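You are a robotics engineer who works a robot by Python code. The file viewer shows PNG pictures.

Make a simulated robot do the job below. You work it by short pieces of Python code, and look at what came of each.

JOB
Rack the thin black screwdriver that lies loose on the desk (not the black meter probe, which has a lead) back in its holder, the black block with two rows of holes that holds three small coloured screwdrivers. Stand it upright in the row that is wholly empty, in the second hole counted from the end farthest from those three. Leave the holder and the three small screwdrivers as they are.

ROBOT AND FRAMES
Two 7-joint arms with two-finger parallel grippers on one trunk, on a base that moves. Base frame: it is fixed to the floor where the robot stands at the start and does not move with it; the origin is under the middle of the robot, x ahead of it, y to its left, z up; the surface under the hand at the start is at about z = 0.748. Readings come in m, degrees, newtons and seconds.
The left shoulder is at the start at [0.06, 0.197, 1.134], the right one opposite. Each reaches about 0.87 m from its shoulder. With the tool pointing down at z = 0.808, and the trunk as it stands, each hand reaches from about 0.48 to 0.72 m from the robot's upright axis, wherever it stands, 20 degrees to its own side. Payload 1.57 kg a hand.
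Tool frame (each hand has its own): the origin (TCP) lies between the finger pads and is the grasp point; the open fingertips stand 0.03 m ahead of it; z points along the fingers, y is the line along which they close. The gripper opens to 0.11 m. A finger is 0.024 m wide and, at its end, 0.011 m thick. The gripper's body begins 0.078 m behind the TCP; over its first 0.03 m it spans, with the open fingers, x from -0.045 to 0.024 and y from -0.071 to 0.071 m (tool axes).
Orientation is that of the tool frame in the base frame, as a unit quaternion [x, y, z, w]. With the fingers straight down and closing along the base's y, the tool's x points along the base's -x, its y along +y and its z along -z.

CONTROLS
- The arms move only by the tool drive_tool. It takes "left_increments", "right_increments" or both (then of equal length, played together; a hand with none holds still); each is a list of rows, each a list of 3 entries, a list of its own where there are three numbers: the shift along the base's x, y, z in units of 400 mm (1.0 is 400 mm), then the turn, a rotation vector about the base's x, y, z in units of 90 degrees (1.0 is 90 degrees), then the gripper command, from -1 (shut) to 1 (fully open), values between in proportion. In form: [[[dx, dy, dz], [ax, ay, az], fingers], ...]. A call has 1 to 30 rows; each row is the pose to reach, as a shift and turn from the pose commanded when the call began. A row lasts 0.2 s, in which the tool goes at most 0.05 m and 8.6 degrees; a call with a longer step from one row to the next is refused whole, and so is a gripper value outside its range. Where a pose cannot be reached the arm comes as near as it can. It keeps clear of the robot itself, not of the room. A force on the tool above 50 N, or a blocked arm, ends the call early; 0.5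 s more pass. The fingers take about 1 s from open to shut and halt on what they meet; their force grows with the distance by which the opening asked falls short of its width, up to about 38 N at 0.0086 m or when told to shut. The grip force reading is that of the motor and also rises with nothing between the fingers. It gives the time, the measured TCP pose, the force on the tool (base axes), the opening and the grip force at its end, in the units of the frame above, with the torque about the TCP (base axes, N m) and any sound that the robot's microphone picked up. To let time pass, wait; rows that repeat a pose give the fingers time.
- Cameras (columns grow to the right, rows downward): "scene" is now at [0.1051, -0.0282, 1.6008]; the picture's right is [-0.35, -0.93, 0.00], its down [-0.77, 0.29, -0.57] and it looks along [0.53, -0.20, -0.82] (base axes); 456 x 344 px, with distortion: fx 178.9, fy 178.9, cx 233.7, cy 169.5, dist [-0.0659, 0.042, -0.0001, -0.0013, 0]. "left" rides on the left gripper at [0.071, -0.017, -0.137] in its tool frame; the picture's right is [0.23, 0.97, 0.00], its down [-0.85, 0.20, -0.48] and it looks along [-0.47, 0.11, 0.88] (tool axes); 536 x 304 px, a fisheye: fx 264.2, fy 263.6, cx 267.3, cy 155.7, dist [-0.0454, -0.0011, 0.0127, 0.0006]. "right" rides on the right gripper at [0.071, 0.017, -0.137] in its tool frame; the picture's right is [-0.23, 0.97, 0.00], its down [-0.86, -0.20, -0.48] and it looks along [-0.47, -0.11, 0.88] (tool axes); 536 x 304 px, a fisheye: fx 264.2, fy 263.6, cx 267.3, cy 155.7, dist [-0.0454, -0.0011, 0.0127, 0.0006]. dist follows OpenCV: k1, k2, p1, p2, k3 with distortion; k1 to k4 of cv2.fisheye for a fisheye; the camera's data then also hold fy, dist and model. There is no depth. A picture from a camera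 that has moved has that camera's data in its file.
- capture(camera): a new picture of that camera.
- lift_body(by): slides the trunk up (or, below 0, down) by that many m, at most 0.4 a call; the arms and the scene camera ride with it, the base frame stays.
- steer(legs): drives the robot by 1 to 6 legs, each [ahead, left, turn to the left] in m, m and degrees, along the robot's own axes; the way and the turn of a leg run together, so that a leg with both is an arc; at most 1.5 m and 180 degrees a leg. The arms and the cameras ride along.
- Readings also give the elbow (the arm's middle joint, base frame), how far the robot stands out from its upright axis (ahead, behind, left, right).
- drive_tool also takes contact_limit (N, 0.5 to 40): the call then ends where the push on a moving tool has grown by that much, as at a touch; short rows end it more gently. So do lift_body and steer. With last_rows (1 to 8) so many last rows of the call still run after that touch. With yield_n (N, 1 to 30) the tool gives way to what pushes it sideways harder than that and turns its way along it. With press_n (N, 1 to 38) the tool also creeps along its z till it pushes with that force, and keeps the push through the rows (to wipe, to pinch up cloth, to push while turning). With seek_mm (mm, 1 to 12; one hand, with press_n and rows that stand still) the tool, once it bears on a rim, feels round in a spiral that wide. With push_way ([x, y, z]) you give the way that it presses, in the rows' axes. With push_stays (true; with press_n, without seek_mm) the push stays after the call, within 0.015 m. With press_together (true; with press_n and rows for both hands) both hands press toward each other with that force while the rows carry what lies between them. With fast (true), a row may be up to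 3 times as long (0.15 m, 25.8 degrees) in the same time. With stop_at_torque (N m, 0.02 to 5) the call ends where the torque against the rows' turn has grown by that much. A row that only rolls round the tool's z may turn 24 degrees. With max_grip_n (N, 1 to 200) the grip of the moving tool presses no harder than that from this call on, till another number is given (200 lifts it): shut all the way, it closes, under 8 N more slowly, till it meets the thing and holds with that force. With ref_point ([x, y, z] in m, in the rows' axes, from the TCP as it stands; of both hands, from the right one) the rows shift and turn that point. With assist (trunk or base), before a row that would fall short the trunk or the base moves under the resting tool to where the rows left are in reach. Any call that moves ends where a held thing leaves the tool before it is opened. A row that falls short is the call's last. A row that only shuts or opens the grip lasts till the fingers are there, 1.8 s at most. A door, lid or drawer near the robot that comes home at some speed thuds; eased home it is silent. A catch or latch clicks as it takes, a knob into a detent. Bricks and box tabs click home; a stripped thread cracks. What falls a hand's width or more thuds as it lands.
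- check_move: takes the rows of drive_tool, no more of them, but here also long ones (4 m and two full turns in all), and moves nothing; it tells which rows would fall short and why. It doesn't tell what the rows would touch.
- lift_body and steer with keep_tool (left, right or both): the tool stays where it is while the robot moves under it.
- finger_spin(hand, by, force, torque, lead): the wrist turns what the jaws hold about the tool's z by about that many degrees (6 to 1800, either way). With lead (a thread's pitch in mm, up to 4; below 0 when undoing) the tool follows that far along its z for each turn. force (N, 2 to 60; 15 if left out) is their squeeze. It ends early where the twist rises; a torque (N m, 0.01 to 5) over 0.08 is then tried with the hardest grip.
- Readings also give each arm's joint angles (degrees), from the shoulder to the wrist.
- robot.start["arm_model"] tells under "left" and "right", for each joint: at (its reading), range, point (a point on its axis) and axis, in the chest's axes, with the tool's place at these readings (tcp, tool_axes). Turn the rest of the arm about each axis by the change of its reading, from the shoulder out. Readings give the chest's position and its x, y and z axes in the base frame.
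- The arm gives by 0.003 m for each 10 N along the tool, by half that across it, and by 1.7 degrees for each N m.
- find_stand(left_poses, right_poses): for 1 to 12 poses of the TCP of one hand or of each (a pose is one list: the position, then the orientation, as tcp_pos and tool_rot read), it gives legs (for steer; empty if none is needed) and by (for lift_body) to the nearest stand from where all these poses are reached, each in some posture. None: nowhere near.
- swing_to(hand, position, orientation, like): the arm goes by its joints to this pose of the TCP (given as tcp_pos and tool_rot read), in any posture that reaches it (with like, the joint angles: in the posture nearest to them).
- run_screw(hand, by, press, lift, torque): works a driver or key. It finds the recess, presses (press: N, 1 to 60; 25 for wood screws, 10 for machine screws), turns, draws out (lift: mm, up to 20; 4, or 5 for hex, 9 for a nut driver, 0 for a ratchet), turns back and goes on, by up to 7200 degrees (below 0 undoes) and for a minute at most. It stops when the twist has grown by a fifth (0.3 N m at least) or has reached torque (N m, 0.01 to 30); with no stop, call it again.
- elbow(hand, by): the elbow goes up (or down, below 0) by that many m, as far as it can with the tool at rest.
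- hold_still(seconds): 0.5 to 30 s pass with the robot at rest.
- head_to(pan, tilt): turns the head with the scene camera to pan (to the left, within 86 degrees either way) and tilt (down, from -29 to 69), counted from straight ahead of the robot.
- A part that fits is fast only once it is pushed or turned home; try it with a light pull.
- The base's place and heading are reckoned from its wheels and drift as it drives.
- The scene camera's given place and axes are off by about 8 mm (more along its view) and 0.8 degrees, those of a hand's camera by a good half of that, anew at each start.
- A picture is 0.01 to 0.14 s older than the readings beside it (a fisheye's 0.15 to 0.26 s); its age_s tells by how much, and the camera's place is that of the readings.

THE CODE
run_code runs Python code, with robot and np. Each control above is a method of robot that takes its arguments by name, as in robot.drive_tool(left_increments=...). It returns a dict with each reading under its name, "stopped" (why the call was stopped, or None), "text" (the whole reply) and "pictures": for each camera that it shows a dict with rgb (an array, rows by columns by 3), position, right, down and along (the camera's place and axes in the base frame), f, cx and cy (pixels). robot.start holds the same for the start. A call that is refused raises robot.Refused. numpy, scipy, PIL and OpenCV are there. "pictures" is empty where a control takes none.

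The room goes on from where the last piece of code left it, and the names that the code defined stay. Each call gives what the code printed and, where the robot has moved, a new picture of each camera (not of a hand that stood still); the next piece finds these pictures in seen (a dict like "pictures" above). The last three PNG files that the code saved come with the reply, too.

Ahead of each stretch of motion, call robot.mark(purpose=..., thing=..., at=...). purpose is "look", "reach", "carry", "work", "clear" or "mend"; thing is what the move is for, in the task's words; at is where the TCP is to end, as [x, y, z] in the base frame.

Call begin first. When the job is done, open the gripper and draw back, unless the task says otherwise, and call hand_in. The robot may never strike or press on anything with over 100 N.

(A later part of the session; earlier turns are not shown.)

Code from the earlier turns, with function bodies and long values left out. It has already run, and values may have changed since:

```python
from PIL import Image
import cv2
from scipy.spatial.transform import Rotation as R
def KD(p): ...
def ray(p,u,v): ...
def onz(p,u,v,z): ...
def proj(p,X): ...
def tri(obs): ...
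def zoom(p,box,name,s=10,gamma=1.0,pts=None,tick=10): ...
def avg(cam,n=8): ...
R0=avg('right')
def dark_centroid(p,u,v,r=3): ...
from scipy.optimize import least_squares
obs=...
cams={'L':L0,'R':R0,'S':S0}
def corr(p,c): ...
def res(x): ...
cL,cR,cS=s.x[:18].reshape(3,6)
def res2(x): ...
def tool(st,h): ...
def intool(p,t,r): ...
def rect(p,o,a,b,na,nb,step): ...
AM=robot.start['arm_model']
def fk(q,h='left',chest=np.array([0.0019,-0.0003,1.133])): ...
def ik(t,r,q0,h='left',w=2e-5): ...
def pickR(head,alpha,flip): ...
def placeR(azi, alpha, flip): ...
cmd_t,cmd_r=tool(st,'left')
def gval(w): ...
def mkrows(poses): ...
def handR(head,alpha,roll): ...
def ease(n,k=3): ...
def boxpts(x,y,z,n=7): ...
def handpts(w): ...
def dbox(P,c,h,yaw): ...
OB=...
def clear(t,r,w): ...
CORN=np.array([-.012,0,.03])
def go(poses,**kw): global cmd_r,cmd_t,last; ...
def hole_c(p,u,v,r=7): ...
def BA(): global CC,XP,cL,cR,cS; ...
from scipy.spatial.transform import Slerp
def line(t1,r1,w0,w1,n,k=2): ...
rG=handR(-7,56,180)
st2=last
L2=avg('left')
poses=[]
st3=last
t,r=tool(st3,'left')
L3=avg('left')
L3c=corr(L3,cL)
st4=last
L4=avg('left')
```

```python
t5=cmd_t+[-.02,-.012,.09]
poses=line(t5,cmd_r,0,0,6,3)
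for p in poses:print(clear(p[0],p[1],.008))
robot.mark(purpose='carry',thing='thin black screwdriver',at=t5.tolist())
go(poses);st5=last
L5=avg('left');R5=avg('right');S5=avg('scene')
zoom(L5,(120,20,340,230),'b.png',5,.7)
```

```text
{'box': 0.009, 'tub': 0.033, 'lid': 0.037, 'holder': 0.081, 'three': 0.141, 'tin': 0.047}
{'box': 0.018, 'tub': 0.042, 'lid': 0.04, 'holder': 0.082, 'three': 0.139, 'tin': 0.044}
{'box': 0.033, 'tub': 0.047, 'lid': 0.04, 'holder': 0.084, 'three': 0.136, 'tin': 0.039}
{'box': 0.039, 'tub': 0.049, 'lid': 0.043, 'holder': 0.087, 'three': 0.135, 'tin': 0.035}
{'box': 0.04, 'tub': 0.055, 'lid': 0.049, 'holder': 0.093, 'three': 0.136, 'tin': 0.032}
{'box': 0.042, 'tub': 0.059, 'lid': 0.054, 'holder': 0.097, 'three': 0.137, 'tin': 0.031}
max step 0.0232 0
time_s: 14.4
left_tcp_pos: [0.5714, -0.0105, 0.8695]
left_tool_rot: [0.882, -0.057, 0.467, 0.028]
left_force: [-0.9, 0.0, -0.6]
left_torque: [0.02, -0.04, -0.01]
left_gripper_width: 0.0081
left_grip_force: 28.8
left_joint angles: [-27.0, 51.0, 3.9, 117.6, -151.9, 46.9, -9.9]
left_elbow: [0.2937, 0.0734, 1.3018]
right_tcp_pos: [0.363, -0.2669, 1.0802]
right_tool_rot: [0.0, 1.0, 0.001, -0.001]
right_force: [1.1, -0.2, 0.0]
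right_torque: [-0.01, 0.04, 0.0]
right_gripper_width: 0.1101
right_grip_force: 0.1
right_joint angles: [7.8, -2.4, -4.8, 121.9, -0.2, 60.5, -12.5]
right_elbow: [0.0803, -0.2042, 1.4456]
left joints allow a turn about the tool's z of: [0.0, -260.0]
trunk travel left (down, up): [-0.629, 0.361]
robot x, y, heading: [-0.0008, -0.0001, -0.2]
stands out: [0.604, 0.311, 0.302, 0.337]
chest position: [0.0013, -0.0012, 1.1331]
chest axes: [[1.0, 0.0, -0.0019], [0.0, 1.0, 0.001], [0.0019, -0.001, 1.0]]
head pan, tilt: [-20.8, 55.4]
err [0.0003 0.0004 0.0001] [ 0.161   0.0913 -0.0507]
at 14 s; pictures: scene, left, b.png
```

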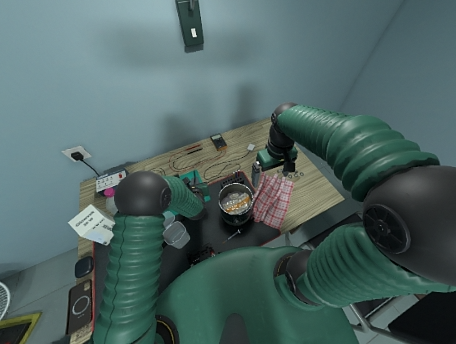

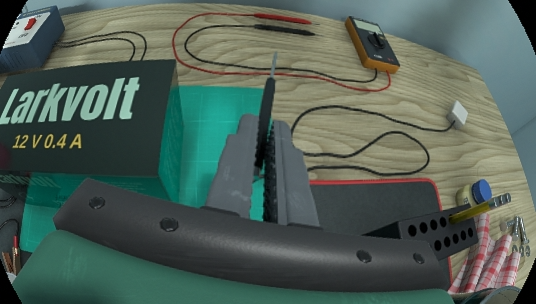

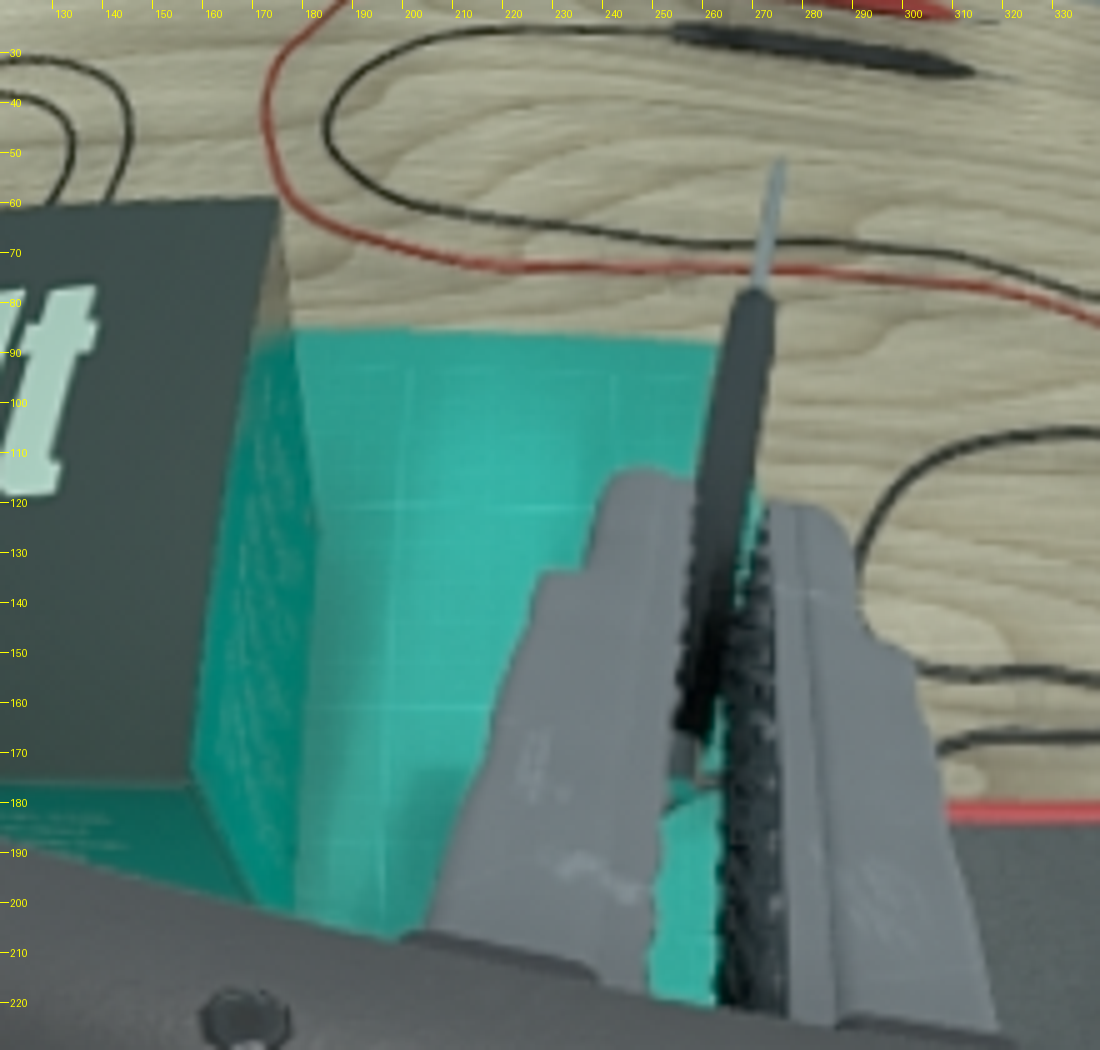

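```python
t,r=tool(st4,'left');L4c=corr(L4,cL)
Dt={k:r.inv().apply(onz(L4c,*q,.7567)-t) for k,q in dict(tip=(275.7,51.5),neck=(271,78.5),cap=(256.8,167)).items()};print(Dt)
ax=Dt['tip']-Dt['cap'];ax/=np.linalg.norm(ax);print(ax)
cams['L5']=L5;L5c=corr(L5,cL)
for n in['n6','n5','n4','n3','n2','n1','n0','f6','f5','f4','f3']:
    q=proj(L5c,XP[n])[0];c,a=hole_c(L5,*q);print(n,q,np.array(c),a)
    if np.linalg.norm(q-c)<3.5 and a<90 and n!='n6': obs[n].append(('L5',*c))
def upright(azi):
    r=handR(azi,34,0);a=r.apply(ax);v=np.cross(a,[0,0,-1]);return R.from_rotvec(v/np.linalg.norm(v)*np.arcsin(np.linalg.norm(v)))*r
H=XP['n5'].copy()
qn=np.array(st5['left_joint angles'])
def ik2(t,r,q0,j3=4):
    lo,hi=np.array(AM['left']['range']).T;lo=lo.copy();hi=hi.copy();lo[4]=-400;hi[4]=400;hi[6]=400
    def f(q):
        a,b,_=fk(q);return np.r_[a-t,.2*(b*r.inv()).as_rotvec(),1e-6*(q-q0),1e-3*(q[2]-j3)]
    return least_squares(f,q0,bounds=(lo,hi)).x
def dclear(t,r):
    P=t+r.apply(np.linspace(Dt['cap'],Dt['tip'],15));return {k:round(float(dbox(P,np.array(c),np.array(h),y)),3) for k,(c,h,y) in OB.items() if k in('box','holder','three')}
def carry(azi,n=19):
    rP=upright(azi);tP=H+[0,0,.022]-rP.apply(Dt['tip']);sl=Slerp([0,1],R.concatenate([cmd_r,rP]))
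    return [(cmd_t+(tP-cmd_t)*np.array([s,s,1-(1-s)**2.2])+[0,0,.012*np.sin(np.pi*s)],sl(min(s,1)),0) for s in np.minimum(ease(n),1)]
for azi in(-60,-75,-90):
    poses=carry(azi);print(azi,robot.check_move(left_increments=mkrows(poses))['text'])
    q=qn
    for i,(t,r,w) in enumerate(poses):
        q=ik2(t,r,q)
        if i%3==0:print(q.round(),min(clear(t,r,.008).items(),key=lambda a:a[1]),dclear(t,r))
    print('low',clear(t-[0,0,.022+.068],r,.02),ik2(t-[0,0,.09],r,q).round())
```

```text
{'tip': array([ 0.0462, -0.0022,  0.1088]), 'neck': array([ 0.0265, -0.0018,  0.0797]), 'cap': array([-0.0173, -0.0006,  0.0149])}
[ 0.5606 -0.0144  0.828 ]
n6 [415.1431 252.7598] [416.9657 256.6816] 51.25
n5 [426.3603 248.9246] [425.4508 249.4109] 164.359375
n4 [436.5861 245.2983] [437.3478 245.0154] 60.421875
n3 [445.9384 241.7415] [446.6665 241.4836] 52.96875
n2 [454.4128 238.3307] [455.1361 238.2068] 46.21875
n1 [462.1333 235.1685] [462.8759 234.9489] 41.171875
n0 [469.2832 232.2256] [469.9626 231.9949] 36.71875
f6 [411.0041 230.5021] [411.8536 230.2248] 76.40625
f5 [422.2528 227.498 ] [423.0618 227.2501] 68.28125
f4 [432.51  224.568] [433.2297 224.3921] 59.03125
f3 [441.9221 221.8988] [442.6051 221.6621] 53.1875
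max step 0.0163 8.4
-60 every row is in reach
[ -27.   50.    4.  117. -150.   45.   -9.] ('tin', 0.026) {'box': 0.064, 'holder': 0.122, 'three': 0.18}
[ -31.   41.    4.  115. -127.   30.   -8.] ('tin', 0.05) {'box': 0.081, 'holder': 0.107, 'three': 0.153}
[-32.  35.   4. 109. -87.  20. -24.] ('tin', 0.075) {'box': 0.088, 'holder': 0.107, 'three': 0.128}
[-31.  33.   4. 104. -40.  19. -48.] ('tin', 0.076) {'box': 0.104, 'holder': 0.101, 'three': 0.111}
[-29.  32.   4. 101.  -6.  20. -58.] ('tin', 0.059) {'box': 0.131, 'holder': 0.067, 'three': 0.093}
[-28.  32.   4. 102.  24.  19. -65.] ('tin', 0.044) {'box': 0.174, 'holder': 0.023, 'three': 0.061}
[-27.  33.   4. 104.  49.  18. -74.] ('tin', 0.036) {'box': 0.209, 'holder': 0.019, 'three': 0.038}
low {'box': 0.135, 'tub': 0.117, 'lid': 0.115, 'holder': 0.013, 'three': 0.033, 'tin': 0.001} [ -27.   45.    4.  104.   86.   13. -114.]
max step 0.0162 7.83
-75 every row is in reach
[ -27.   50.    4.  117. -150.   44.   -9.] ('tin', 0.027) {'box': 0.064, 'holder': 0.122, 'three': 0.18}
[ -30.   41.    4.  114. -126.   28.  -12.] ('tin', 0.051) {'box': 0.084, 'holder': 0.108, 'three': 0.154}
[-30.  35.   4. 108. -74.  18. -43.] ('tin', 0.086) {'box': 0.092, 'holder': 0.108, 'three': 0.129}
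[-29.  34.   4. 101. -22.  21. -75.] ('tin', 0.078) {'box': 0.108, 'holder': 0.099, 'three': 0.113}
[-27.  34.   4.  97.   8.  27. -84.] ('tin', 0.059) {'box': 0.135, 'holder': 0.064, 'three': 0.092}
[-24.  35.   4.  96.  31.  30. -86.] ('tin', 0.047) {'box': 0.176, 'holder': 0.022, 'three': 0.06}
[-23.  37.   4.  98.  48.  31. -88.] ('tin', 0.038) {'box': 0.209, 'holder': 0.019, 'three': 0.038}
low {'box': 0.118, 'tub': 0.113, 'lid': 0.11, 'holder': 0.013, 'three': 0.034, 'tin': 0.014} [ -23.   48.    4.   97.   64.   25. -108.]
max step 0.0161 7.28
-90 every row is in reach
[ -27.   50.    4.  117. -150.   44.  -10.] ('tin', 0.027) {'box': 0.064, 'holder': 0.122, 'three': 0.18}
[ -29.   41.    4.  113. -124.   25.  -17.] ('tin', 0.052) {'box': 0.086, 'holder': 0.109, 'three': 0.155}
[-29.  36.   4. 106. -60.  17. -64.] ('tin', 0.094) {'box': 0.096, 'holder': 0.108, 'three': 0.131}
[-28.  35.   4.  97. -10.  26. -95.] ('tin', 0.08) {'box': 0.113, 'holder': 0.097, 'three': 0.114}
[-25.  37.   4.  90.  13.  35. -99.] ('tin', 0.061) {'box': 0.139, 'holder': 0.061, 'three': 0.091}
[-22.  40.   4.  87.  31.  42. -98.] ('tin', 0.051) {'box': 0.177, 'holder': 0.022, 'three': 0.059}
[-20.  42.   4.  88.  43.  44. -97.] ('tin', 0.04) {'box': 0.209, 'holder': 0.019, 'three': 0.038}
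low {'box': 0.092, 'tub': 0.117, 'lid': 0.11, 'holder': 0.013, 'three': 0.03, 'tin': 0.02} [ -20.   52.    4.   87.   51.   37. -109.]
at 14 s; pictures: scene
```

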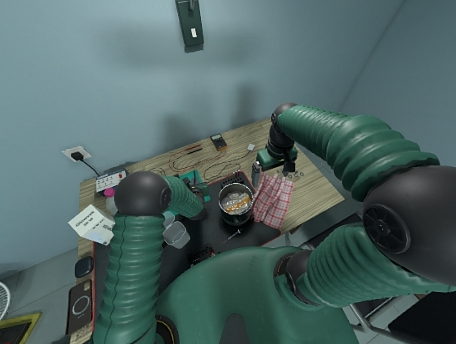

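```python
poses=carry(-83,20)
ck=robot.check_move(left_increments=mkrows(poses))['text'];print(ck)
if 'every row' in ck:
    robot.mark(purpose='carry',thing='thin black screwdriver',at=poses[-1][0].tolist())
    go(poses);st6=last
    L6=avg('left');R6=avg('right');S6=avg('scene')
    zoom(L6,(200,0,350,190),'a.png',6,.6)
    zoom(R6,(280,110,420,220),'b.png',9,.6)
    zoom(S6,(170,120,280,210),'c.png',10,.6)
```

```text
max step 0.0153 7.11
every row is in reach
max step 0.0153 7.11
time_s: 18.9
left_tcp_pos: [0.5154, -0.1337, 0.9708]
left_tool_rot: [0.633, 0.717, -0.189, 0.223]
left_force: [-0.4, 0.0, 0.2]
left_torque: [0.02, -0.01, -0.03]
left_gripper_width: 0.0081
left_grip_force: 29.5
left_joint angles: [8.2, 48.7, 47.5, 93.4, -9.5, 30.3, -53.7]
left_elbow: [0.308, 0.2048, 1.3229]
right_tcp_pos: [0.363, -0.2667, 1.0803]
right_tool_rot: [0.0, 1.0, 0.001, -0.001]
right_force: [0.0, 0.4, 0.3]
right_torque: [-0.03, 0.01, 0.05]
right_gripper_width: 0.1101
right_grip_force: 0.1
right_joint angles: [7.8, -2.5, -4.8, 122.0, -0.2, 60.5, -12.5]
right_elbow: [0.0823, -0.2023, 1.4451]
left joints allow a turn about the tool's z of: [150.0, -250.0]
trunk travel left (down, up): [-0.629, 0.361]
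robot x, y, heading: [-0.0008, -0.0001, -0.2]
stands out: [0.567, 0.311, 0.302, 0.337]
chest position: [0.0015, -0.0009, 1.1334]
chest axes: [[1.0, 0.0, -0.002], [0.0, 1.0, 0.0008], [0.002, -0.0008, 1.0]]
head pan, tilt: [-20.8, 55.4]
err [ 0.     -0.0001 -0.0013] [0.0942 0.1921 0.3194]
at 19 s; pictures: scene, left, a.png, b.png, c.png
```

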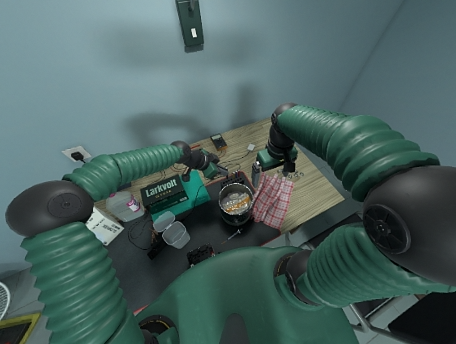

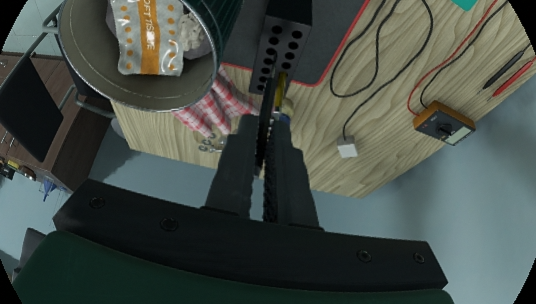

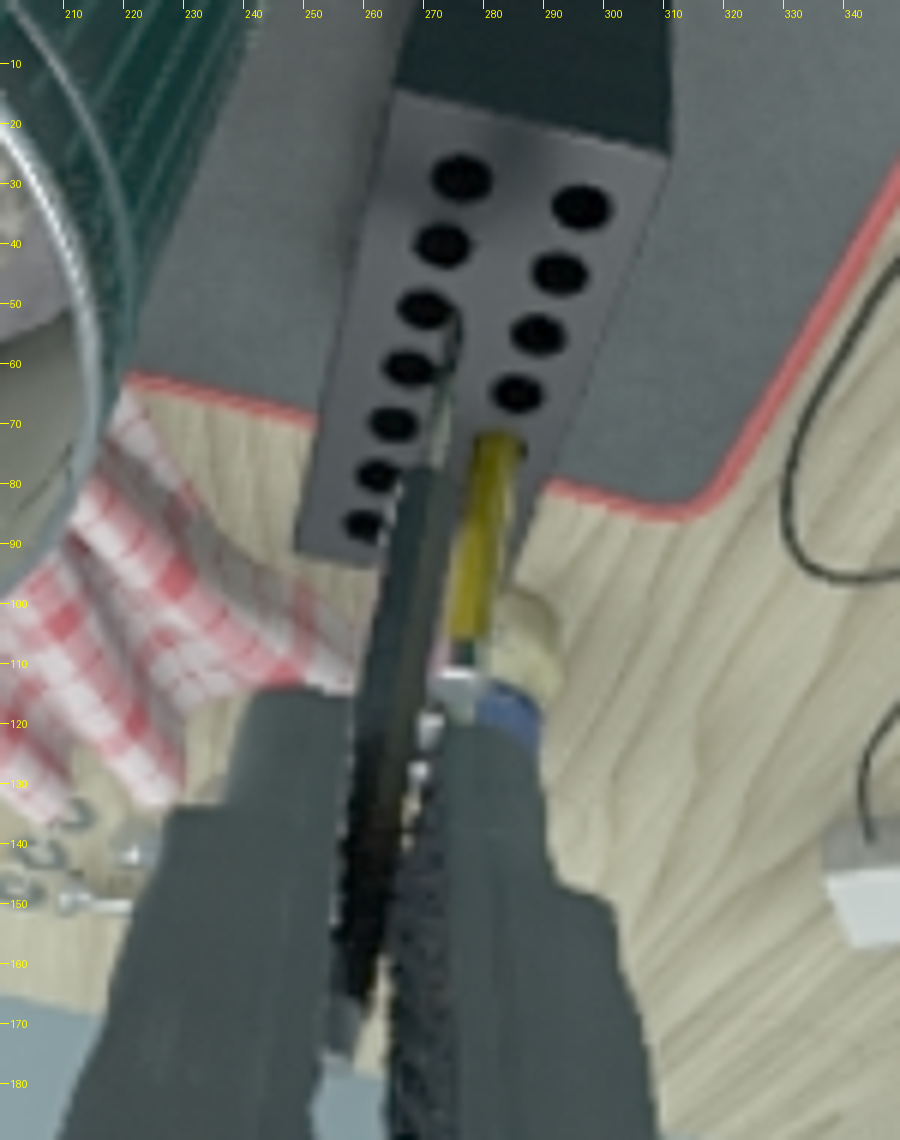

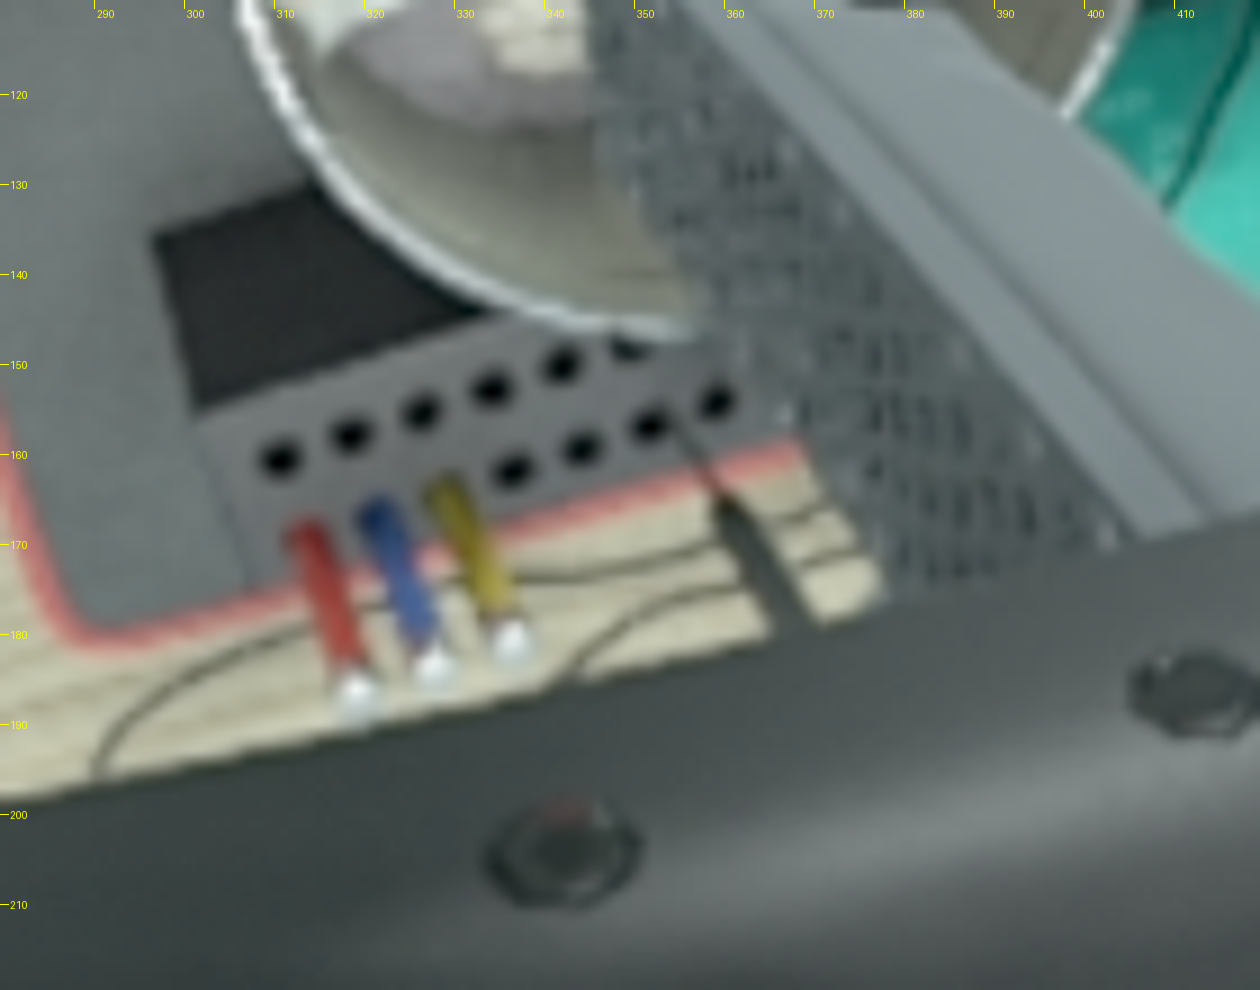

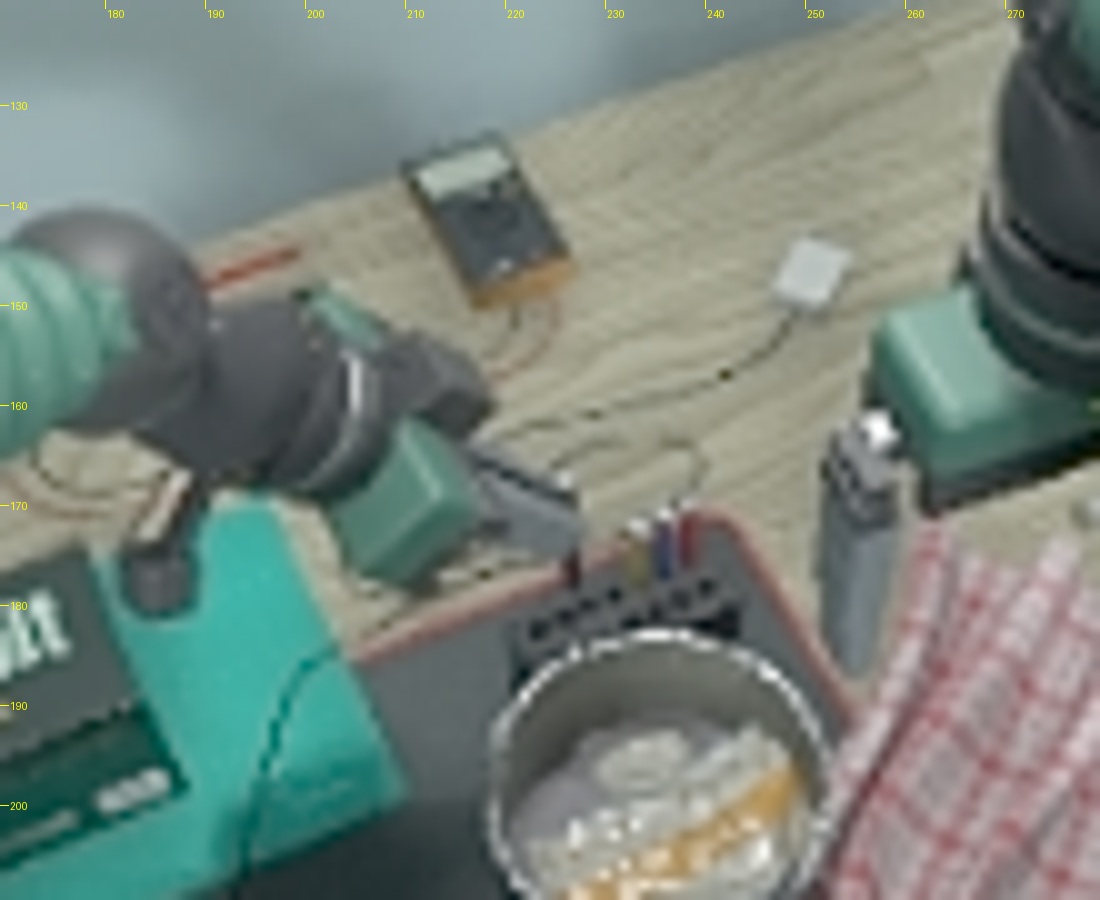

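```python
cams['L6']=L6
h6={}
for n,q in dict(n6=(276.5,29.2),n5=(273.3,40.5),n2=(265,70.2),f6=(296.4,34),f5=(292.7,45),f4=(289.2,55.3),f3=(285.8,65.2)).items():
    c,a=hole_c(L6,*q);print(n,np.array(c),a);obs[n].append(('L6',*c));h6[n]=c
obs['white'].append(('L6',346.3,150))
for k in('h_tNL','h_tFL','h_bFL','h_tNR'):obs.pop(k,None)
BA()
def register(p,c0,hs):
    f=lambda c: np.r_[((proj(corr(p,c0+c),[XP[n] for n in hs])-list(hs.values()))/.15).ravel(),c/np.r_[[.001]*3,[.003]*3]]
    s=least_squares(f,np.zeros(6),x_scale=.001);print('reg',s.x,s.cost);return corr(p,c0+s.x)
hr={n:dark_centroid(R6,*proj(CC['R'],XP[n])[0]) for n in['n0','n1','n2','n3','n4','f3','f4','f6']}
L6c=register(L6,cL,h6);R6c=register(R6,cR,hr);H=XP['n5']
print('tip',tri([(L6c,275.5,51.5),(R6c,354.5,156.5)])[0]-H,'neck',tri([(L6c,270.8,78.5),(R6c,359.8,165.7)])[0]-H)
def plane(p,a,b):
    o,d1=ray(p,*a);_,d2=ray(p,*b);n=np.cross(d1,d2);n/=np.linalg.norm(n);return n,n@o
def axis_at(pl,z):
    return np.linalg.solve(np.array([pl[0][0],pl[1][0],[0,0,1]]),[pl[0][1],pl[1][1],z])
pl=[plane(L6c,(275.5,51.5),(264.5,115)),plane(R6c,(355.5,158),(367.2,178.5))]
for z in(0,.02,.06,.1):print(axis_at(pl,H[2]+z)-H)
t,r=tool(st4,'left');L4c=corr(L4,cL)
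Dt={k:r.inv().apply(onz(L4c,*q,.7567)-t) for k,q in dict(tip=(275.7,51.5),neck=(271,78.5),cap=(256.8,167)).items()};print(Dt)
t,r=tool(st6,'left');print({k:t+r.apply(v)-H for k,v in Dt.items()})
zoom(R6,(335,140,385,190),'b.png',20,.6,pts=proj(R6c,[H+[0,0,z] for z in np.arange(0,.09,.01)]),tick=5)
zoom(L6,(240,15,310,135),'a.png',9,.5,pts=proj(L6c,[H+[0,0,z] for z in np.arange(0,.11,.01)]),tick=5)
```

```text
n6 [276.5585  29.4319] 72.515625
n5 [273.4461  40.0122] 71.109375
n2 [265.2243  70.3518] 44.4375
f6 [296.4238  34.1637] 68.34375
f5 [292.7693  45.1982] 60.875
f4 [289.2503  55.4648] 55.859375
f3 [285.6857  65.2644] 50.96875
[[ 0.004  -0.0001  0.0056  0.0024 -0.0015 -0.0093]
 [-0.0001  0.0037 -0.0023 -0.0046  0.0035  0.0036]
 [ 0.0014  0.0013  0.0025 -0.0067  0.0027  0.0094]] [ 0.0107  0.0276  0.0011  0.0238 -0.0919  0.0451  0.0248] [[ 0.0001 -0.0001 -0.0001  0.0003 -0.0008 -0.    ]
 [ 0.0005 -0.0001  0.0023 -0.0001  0.0001  0.0004]
 [-0.0001  0.0001 -0.001  -0.0004  0.0011 -0.0006]
 [-0.0001  0.0002 -0.     -0.0004 -0.0003  0.0003]
 [ 0.0004 -0.0001 -0.0001  0.0006  0.0017  0.0005]] 31.470831307340895 [-0.8 -0.1 -0.2 -0.5  0.9 -0.5  0.9  0.9 -0.9 -0.7 -0.6  1.3 -0.1  0.4
 -0.1  0.2 -0.  -0.8 -0.  -0. ]
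box_bFR [0.5547 0.0493 0.7573]
box_tFR [0.5586 0.0494 0.8521]
box_bFL [0.5387 0.2399 0.7557]
box_tFL [0.5414 0.2391 0.8519]
green_FR [ 0.512  -0.0562  0.7535]
green_FL [0.4837 0.2364 0.7579]
barcode [0.5531 0.074  0.7796]
tub_hinge [0.4004 0.1448 0.8741]
lid_latch [0.4679 0.1771 0.8557]
plug [0.4599 0.096  0.7523]
white [ 0.7518 -0.3947  0.7675]
cap0 [ 0.5408 -0.2225  0.8912]
cap1 [ 0.539  -0.208   0.8915]
cap2 [ 0.5378 -0.1948  0.8911]
dcap [0.5912 0.0021 0.761 ]
dneck [ 0.6677 -0.0105  0.7619]
n0 [ 0.5239 -0.2253  0.8377]
n1 [ 0.5222 -0.2113  0.8377]
n2 [ 0.5205 -0.1975  0.8376]
n3 [ 0.5186 -0.1837  0.8375]
n4 [ 0.5168 -0.1695  0.8376]
f3 [ 0.5375 -0.1813  0.8376]
f4 [ 0.5358 -0.1672  0.8376]
f5 [ 0.534  -0.1533  0.8376]
f6 [ 0.5322 -0.1393  0.8376]
n5 [ 0.515  -0.1552  0.8378]
n6 [ 0.5134 -0.1419  0.8375]
dtip [ 0.7015 -0.016   0.7633]
reg [ 0.0007  0.0001 -0.0002  0.0009  0.      0.0012] 2.8991514547677384
reg [-0.0002 -0.      0.0006  0.0003 -0.0015  0.0018] 2.0225292480747883
tip [0.0046 0.0021 0.0202] neck [0.0038 0.0007 0.0532]
[0.0037 0.0008 0.    ]
[0.0036 0.0007 0.02  ]
[0.0035 0.0006 0.06  ]
[0.0033 0.0004 0.1   ]
{'tip': array([ 0.047 , -0.002 ,  0.1099]), 'neck': array([ 0.0269, -0.0016,  0.0802]), 'cap': array([-0.0178, -0.0005,  0.0142])}
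{'tip': array([ 0.0026, -0.0009,  0.0155]), 'neck': array([ 0.0025, -0.001 ,  0.0514]), 'cap': array([ 0.0028, -0.0011,  0.1311])}
at 19 s; pictures: b.png, a.png
```

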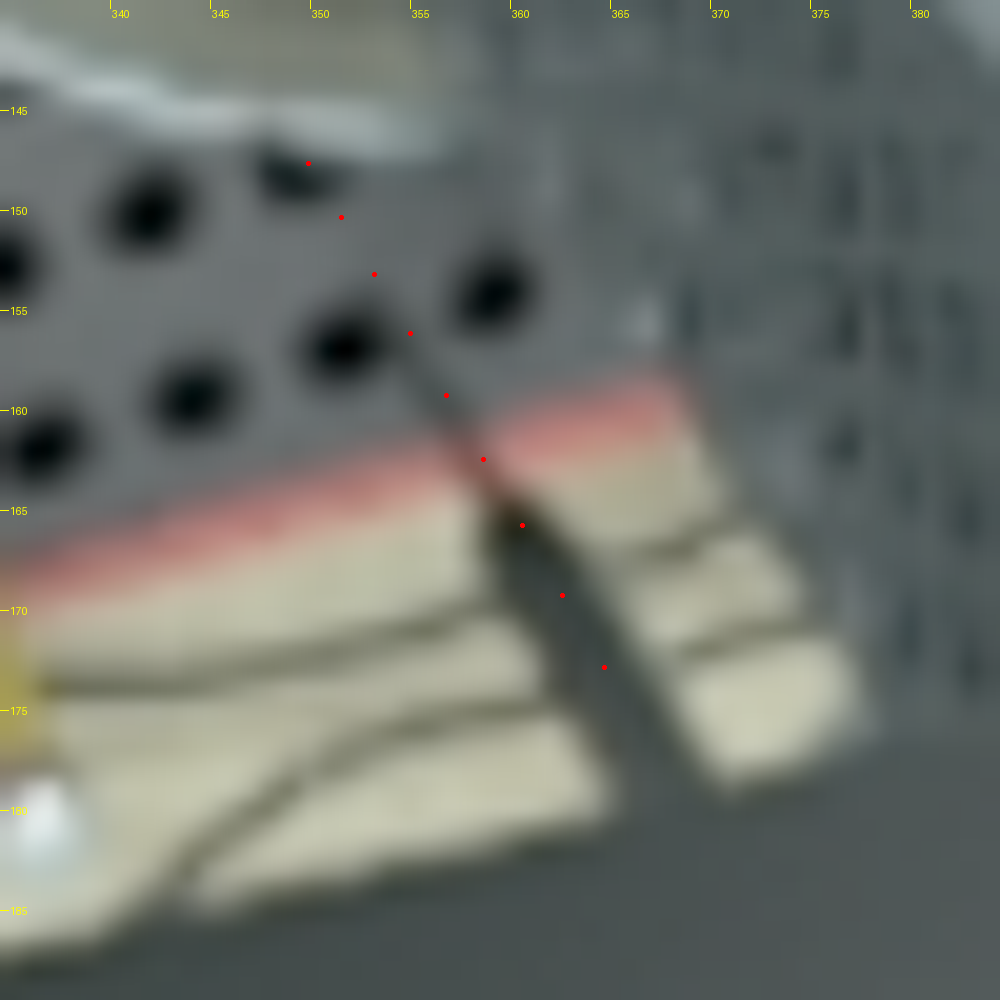

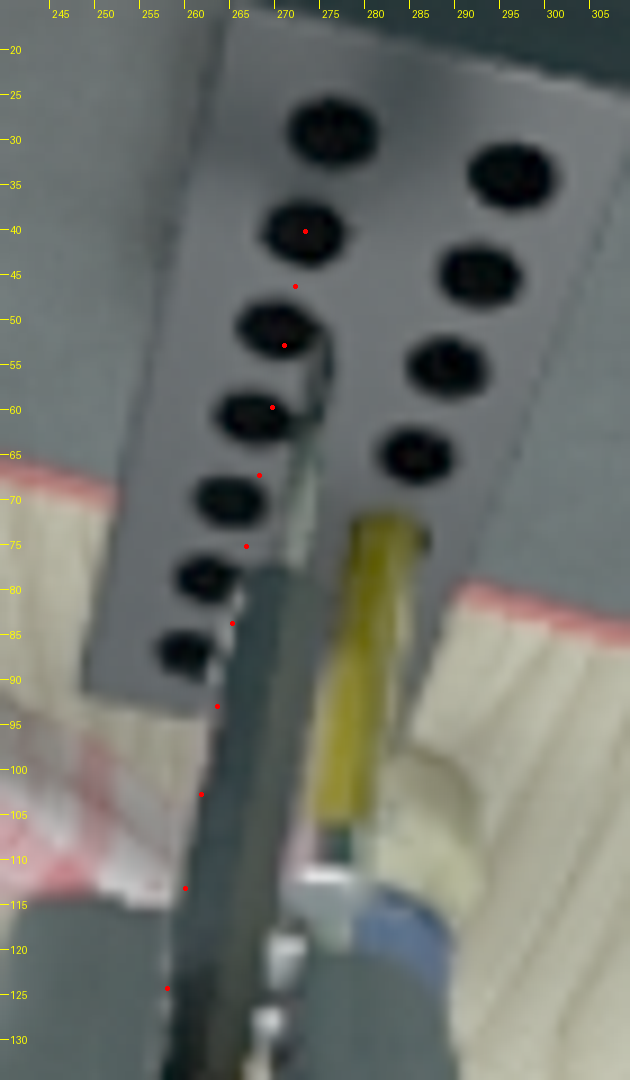

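```python
H=(XP['n4']+XP['n6'])/2
b=cmd_t.copy();o=np.array([-.0036,-.0007,0])
poses=[(b+o*s+[0,0,-z],cmd_r,0) for s,z in[(.5,.002),(1,.005),(1,.009),(1,.013),(1,.017),(1,.021),(1,.026),(1,.031),(1,.036),(1,.041),(1,.045)]]
robot.mark(purpose='carry',thing='thin black screwdriver',at=(b+o+[0,0,-.085]).tolist())
go(poses,contact_limit=2.5);st7=last
L7=avg('left');R7=avg('right')
L7c=corr(L7,cL)
zoom(R7,(335,135,385,185),'b.png',20,.6,pts=proj(R6c,[H+[0,0,z] for z in np.arange(0,.09,.01)]),tick=5)
zoom(L7,(240,35,320,145),'a.png',10,.5,tick=5)
```

```text
max step 0.005 0
time_s: 21.6
left_tcp_pos: [0.5116, -0.1329, 0.9267]
left_tool_rot: [0.634, 0.716, -0.19, 0.223]
left_force: [0.3, 0.4, -1.5]
left_torque: [0.01, 0.0, 0.03]
left_gripper_width: 0.0081
left_grip_force: 29.9
left_joint angles: [6.8, 53.2, 45.0, 94.7, -11.3, 24.8, -54.8]
left_elbow: [0.3271, 0.2029, 1.2997]
right_tcp_pos: [0.3631, -0.2666, 1.0803]
right_tool_rot: [0.0, 1.0, 0.001, -0.001]
right_force: [0.3, -0.5, 0.0]
right_torque: [-0.01, 0.01, 0.0]
right_gripper_width: 0.1101
right_grip_force: 0.2
right_joint angles: [7.8, -2.5, -4.8, 122.0, -0.2, 60.5, -12.5]
right_elbow: [0.0823, -0.2023, 1.4451]
left joints allow a turn about the tool's z of: [150.0, -250.0]
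trunk travel left (down, up): [-0.629, 0.361]
robot x, y, heading: [-0.0008, -0.0001, -0.2]
stands out: [0.563, 0.311, 0.302, 0.337]
chest position: [0.0016, -0.0008, 1.1334]
chest axes: [[1.0, 0.0, -0.0021], [0.0, 1.0, 0.0007], [0.0021, -0.0007, 1.0]]
head pan, tilt: [-20.8, 55.4]
err [-0.0002  0.0014 -0.0004] [0.0163 0.2175 0.1391]
at 22 s; pictures: scene, left, b.png, a.png
```

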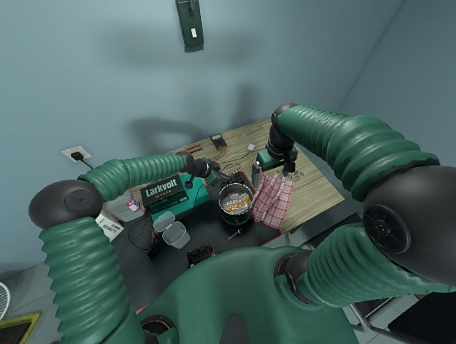

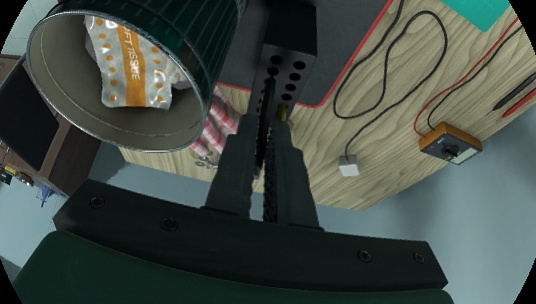

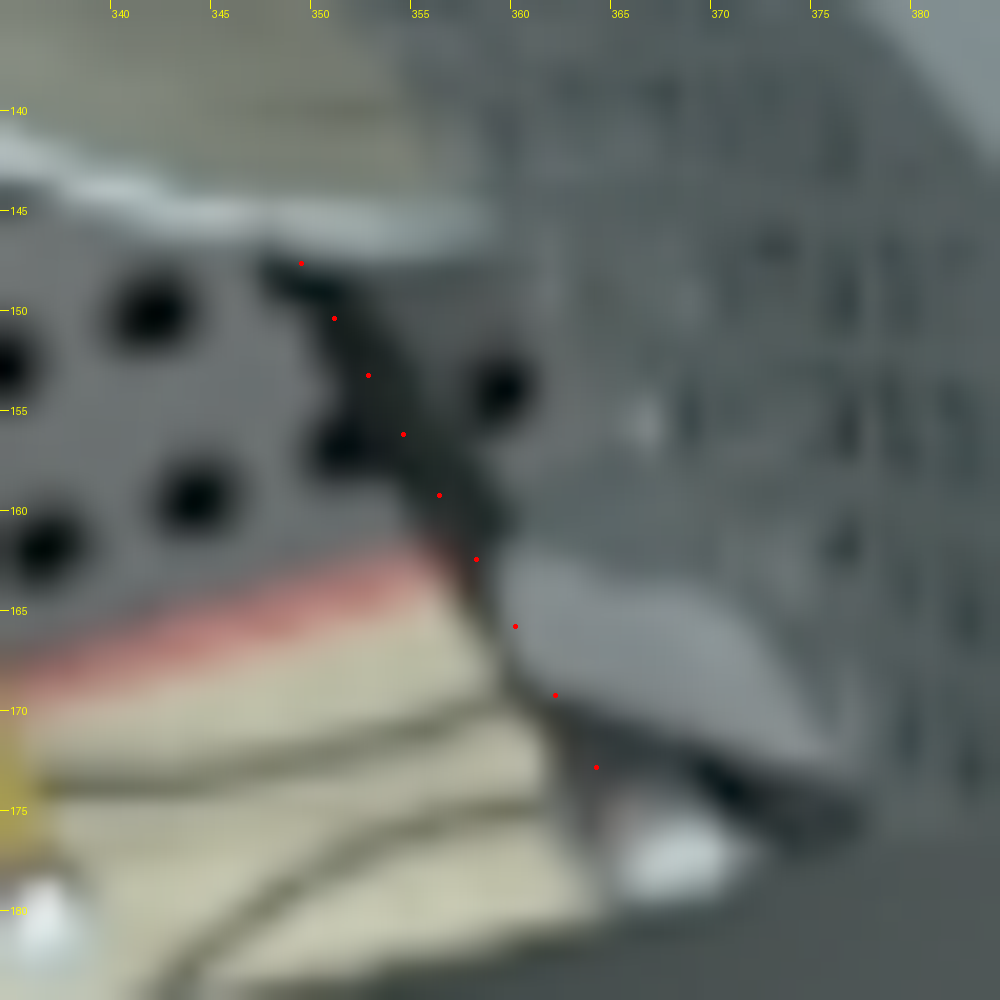

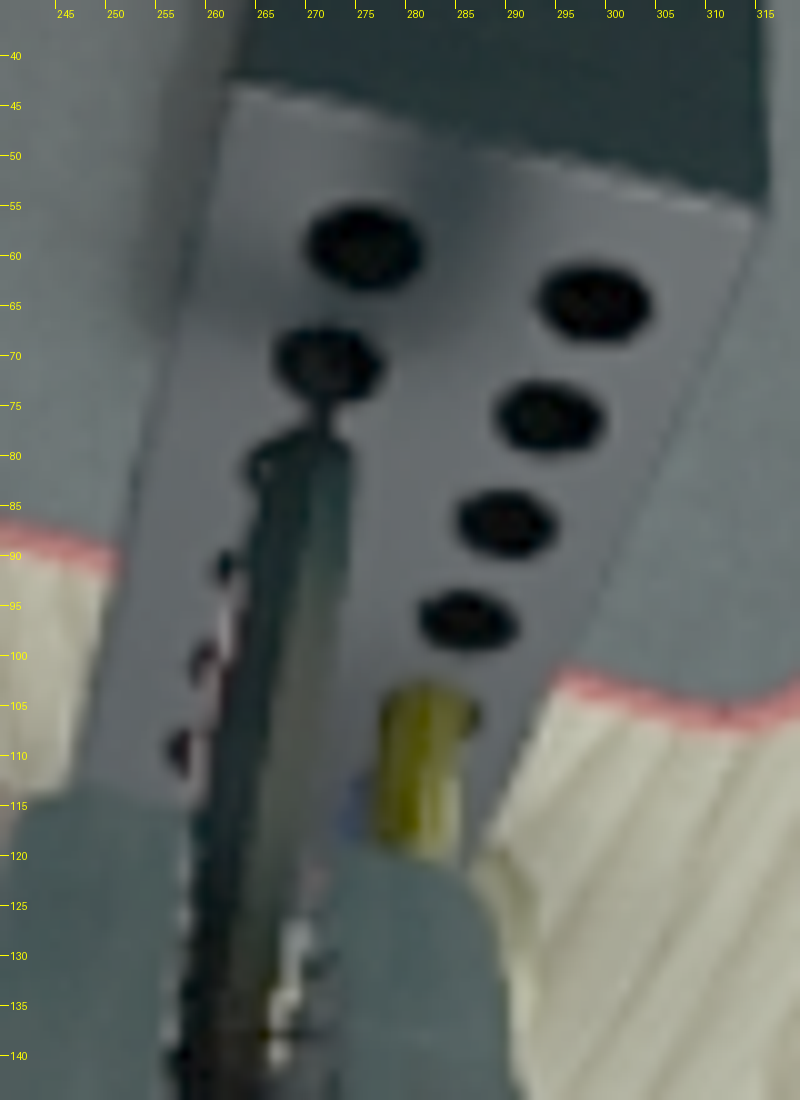

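```python
b=cmd_t.copy();o=np.array([.0001,-.0009,0])
zs=np.r_[.002,.005,.008,.011,.014,.017,np.arange(.0195,.057,.002)]
poses=[(b+o+[0,0,-z],cmd_r,0) for z in zs]
print(clear(poses[-1][0],cmd_r,.024),clear(poses[-10][0],cmd_r,.024))
print([round(np.linalg.norm(onz(L7c,*q,.91)[:2]-[.4,-.152]),4) for q in[(208,110),(200,135),(170,150),(195,70),(27,50)]])
go(poses,contact_limit=2.5);st8=last
L8=avg('left');R8=avg('right')
t,r=tool(st8,'left');print({k:t+r.apply(v)-H for k,v in Dt.items()})
zoom(R8,(290,120,400,200),'b.png',10,.6)
zoom(L8,(220,55,340,195),'a.png',8,.5,tick=5)
```

```text
{'box': 0.097, 'tub': 0.107, 'lid': 0.102, 'holder': 0.003, 'three': 0.032, 'tin': 0.012} {'box': 0.11, 'tub': 0.117, 'lid': 0.112, 'holder': 0.021, 'three': 0.032, 'tin': 0.012}
[np.float64(0.0787), np.float64(0.0745), np.float64(0.069), np.float64(0.0829), np.float64(0.0709)]
max step 0.003 0
time_s: 24.8
left_tcp_pos: [0.5129, -0.1359, 0.8981]
left_tool_rot: [0.635, 0.716, -0.188, 0.222]
left_force: [-1.2, 0.7, 0.1]
left_torque: [0.03, -0.01, 0.02]
left_gripper_width: 0.0081
left_grip_force: 29.6
left_joint angles: [5.4, 56.6, 43.4, 93.9, -12.4, 22.3, -55.3]
left_elbow: [0.3332, 0.1983, 1.2826]
right_tcp_pos: [0.3631, -0.2665, 1.0803]
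right_tool_rot: [0.0, 1.0, 0.001, -0.001]
right_force: [1.0, 0.0, -0.5]
right_torque: [0.04, -0.01, -0.02]
right_gripper_width: 0.1101
right_grip_force: 0.1
right_joint angles: [7.8, -2.4, -4.8, 122.0, -0.2, 60.5, -12.5]
right_elbow: [0.0823, -0.2023, 1.4451]
left joints allow a turn about the tool's z of: [150.0, -250.0]
trunk travel left (down, up): [-0.63, 0.36]
robot x, y, heading: [-0.0008, -0.0001, -0.2]
stands out: [0.564, 0.311, 0.302, 0.337]
chest position: [0.0016, -0.0007, 1.1334]
chest axes: [[1.0, 0.0, -0.0021], [0.0, 1.0, 0.0006], [0.0021, -0.0006, 1.0]]
head pan, tilt: [-20.8, 55.4]
stopped in row 13 (left hand): the force on the tool changed by as much as was asked; the commanded pose now lies on the row's line, as far along as the tool got
err [0. 0. 0.] [0. 0. 0.]
{'tip': array([ 0.0001, -0.0022, -0.057 ]), 'neck': array([-0.    , -0.0024, -0.0211]), 'cap': array([ 0.0002, -0.0028,  0.0586])}
at 25 s; pictures: scene, left, b.png, a.png
```

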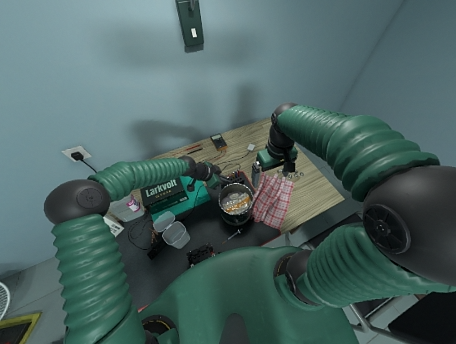

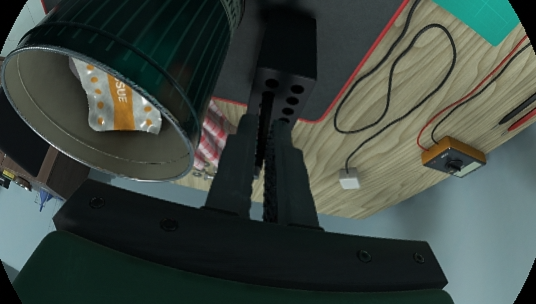

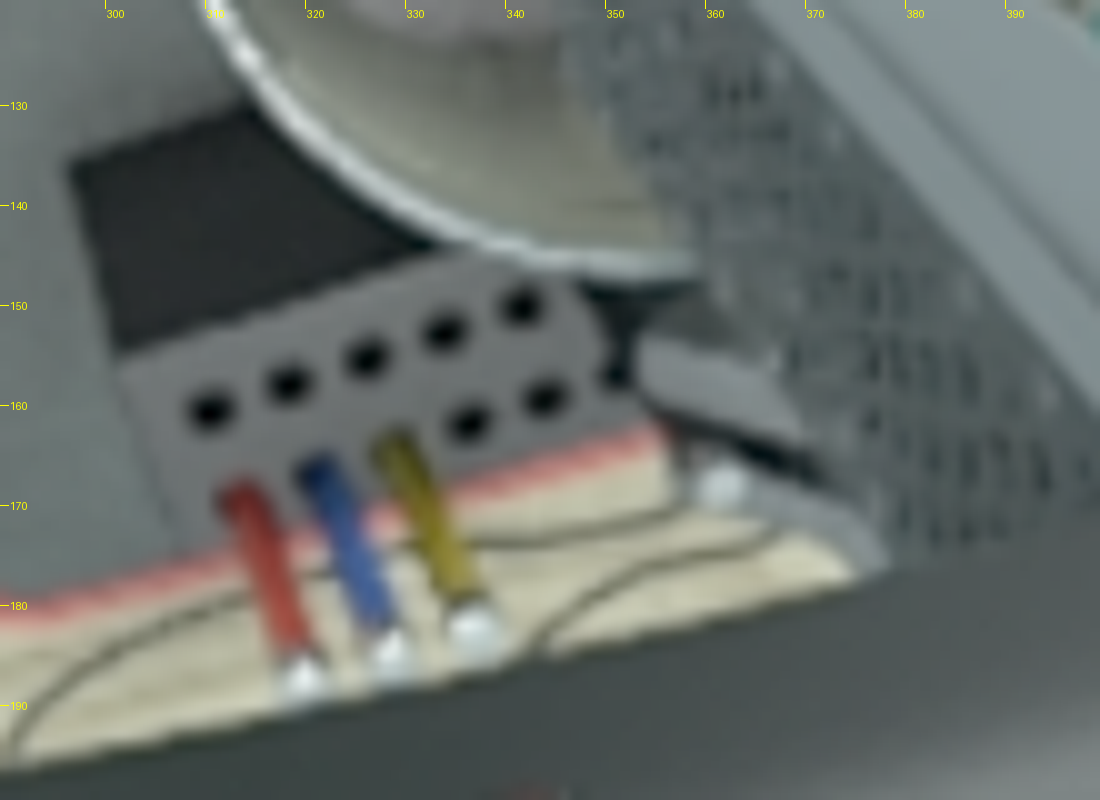

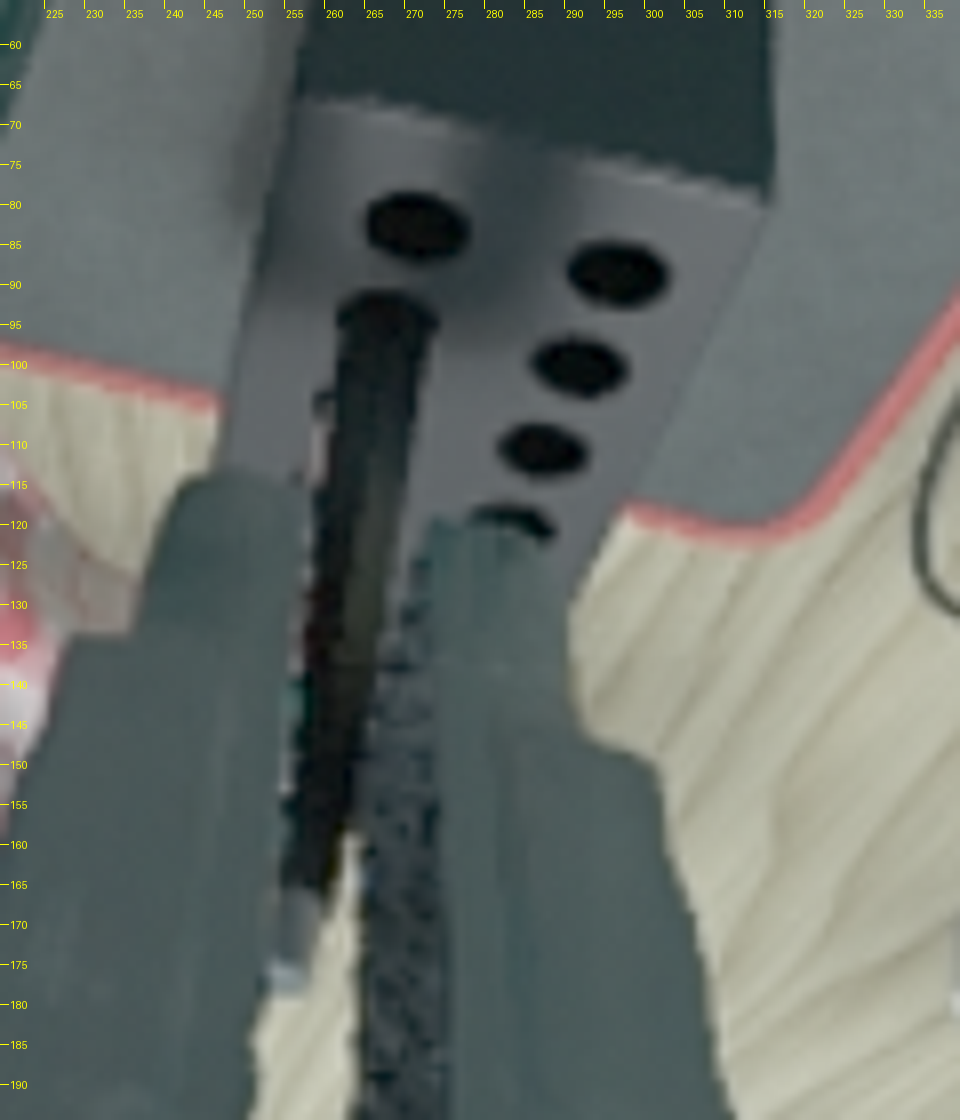

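```python
rs=[robot.capture(camera='left') for i in range(25)]
print(rs[0]['text'])
if 'left_force' in rs[0]:
    print(np.mean([a['left_force'] for a in rs],0),np.std([a['left_force'] for a in rs],0),np.mean([a['left_torque'] for a in rs],0))
for nm,p in[('R0',R0),('R6',R6),('R7',R7),('R8',R8)]:
    print(nm,np.array([dark_centroid(p,*hr[n]) for n in['n0','n4','f3']]).ravel())
h8={n:hole_c(L8,*q,r=9)[0] for n,q in dict(n6=(271.5,83),f6=(296.7,88.7),f5=(292,100.5),f4=(287.3,110.7)).items()}
h7={n:hole_c(L7,*q,r=9)[0] for n,q in dict(n6=(276,59),f6=(299,65),f5=(294.4,76),f4=(290,87)).items()}
for p,h in[(L6,h6),(L7,h7),(L8,h8)]:print([(onz(corr(p,cL),*h[n],.8376)-XP[n])[:2] for n in h8])
Image.fromarray(np.hstack([cv2.resize((np.clip(p['rgb'][125:200,285:375]/255,0,1)**.6*255).astype(np.uint8),None,fx=6,fy=6,interpolation=cv2.INTER_CUBIC) for p in(R6,R7,R8)])).save('a.png')
S8=avg('scene');zoom(S8,(170,130,280,220),'c.png',10,.6)
zoom(R8,(330,60,536,220),'b.png',6,.6)
```

```text
taken
R0 [310.8315 160.3239 342.0396 150.0852 336.5491 161.7525]
R6 [310.79   160.5941 342.0405 150.1298 336.5768 161.9406]
R7 [310.8126 160.594  342.1733 150.1843 336.7022 161.9191]
R8 [310.7151 160.6536 341.7788 150.2422 336.4963 161.921 ]
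[array([-0.0007, -0.0006]), array([-0.0009, -0.0007]), array([-0.0007, -0.0007]), array([-0.0006, -0.0006])]
[array([-0.0003,  0.0015]), array([-0.0009,  0.0016]), array([-0.0008,  0.0017]), array([-0.0009,  0.0018])]
[array([ 0.0016, -0.0027]), array([-0.0014, -0.0003]), array([-0.    , -0.0005]), array([ 0.0002, -0.0006])]
at 25 s; pictures: a.png, c.png, b.png
```

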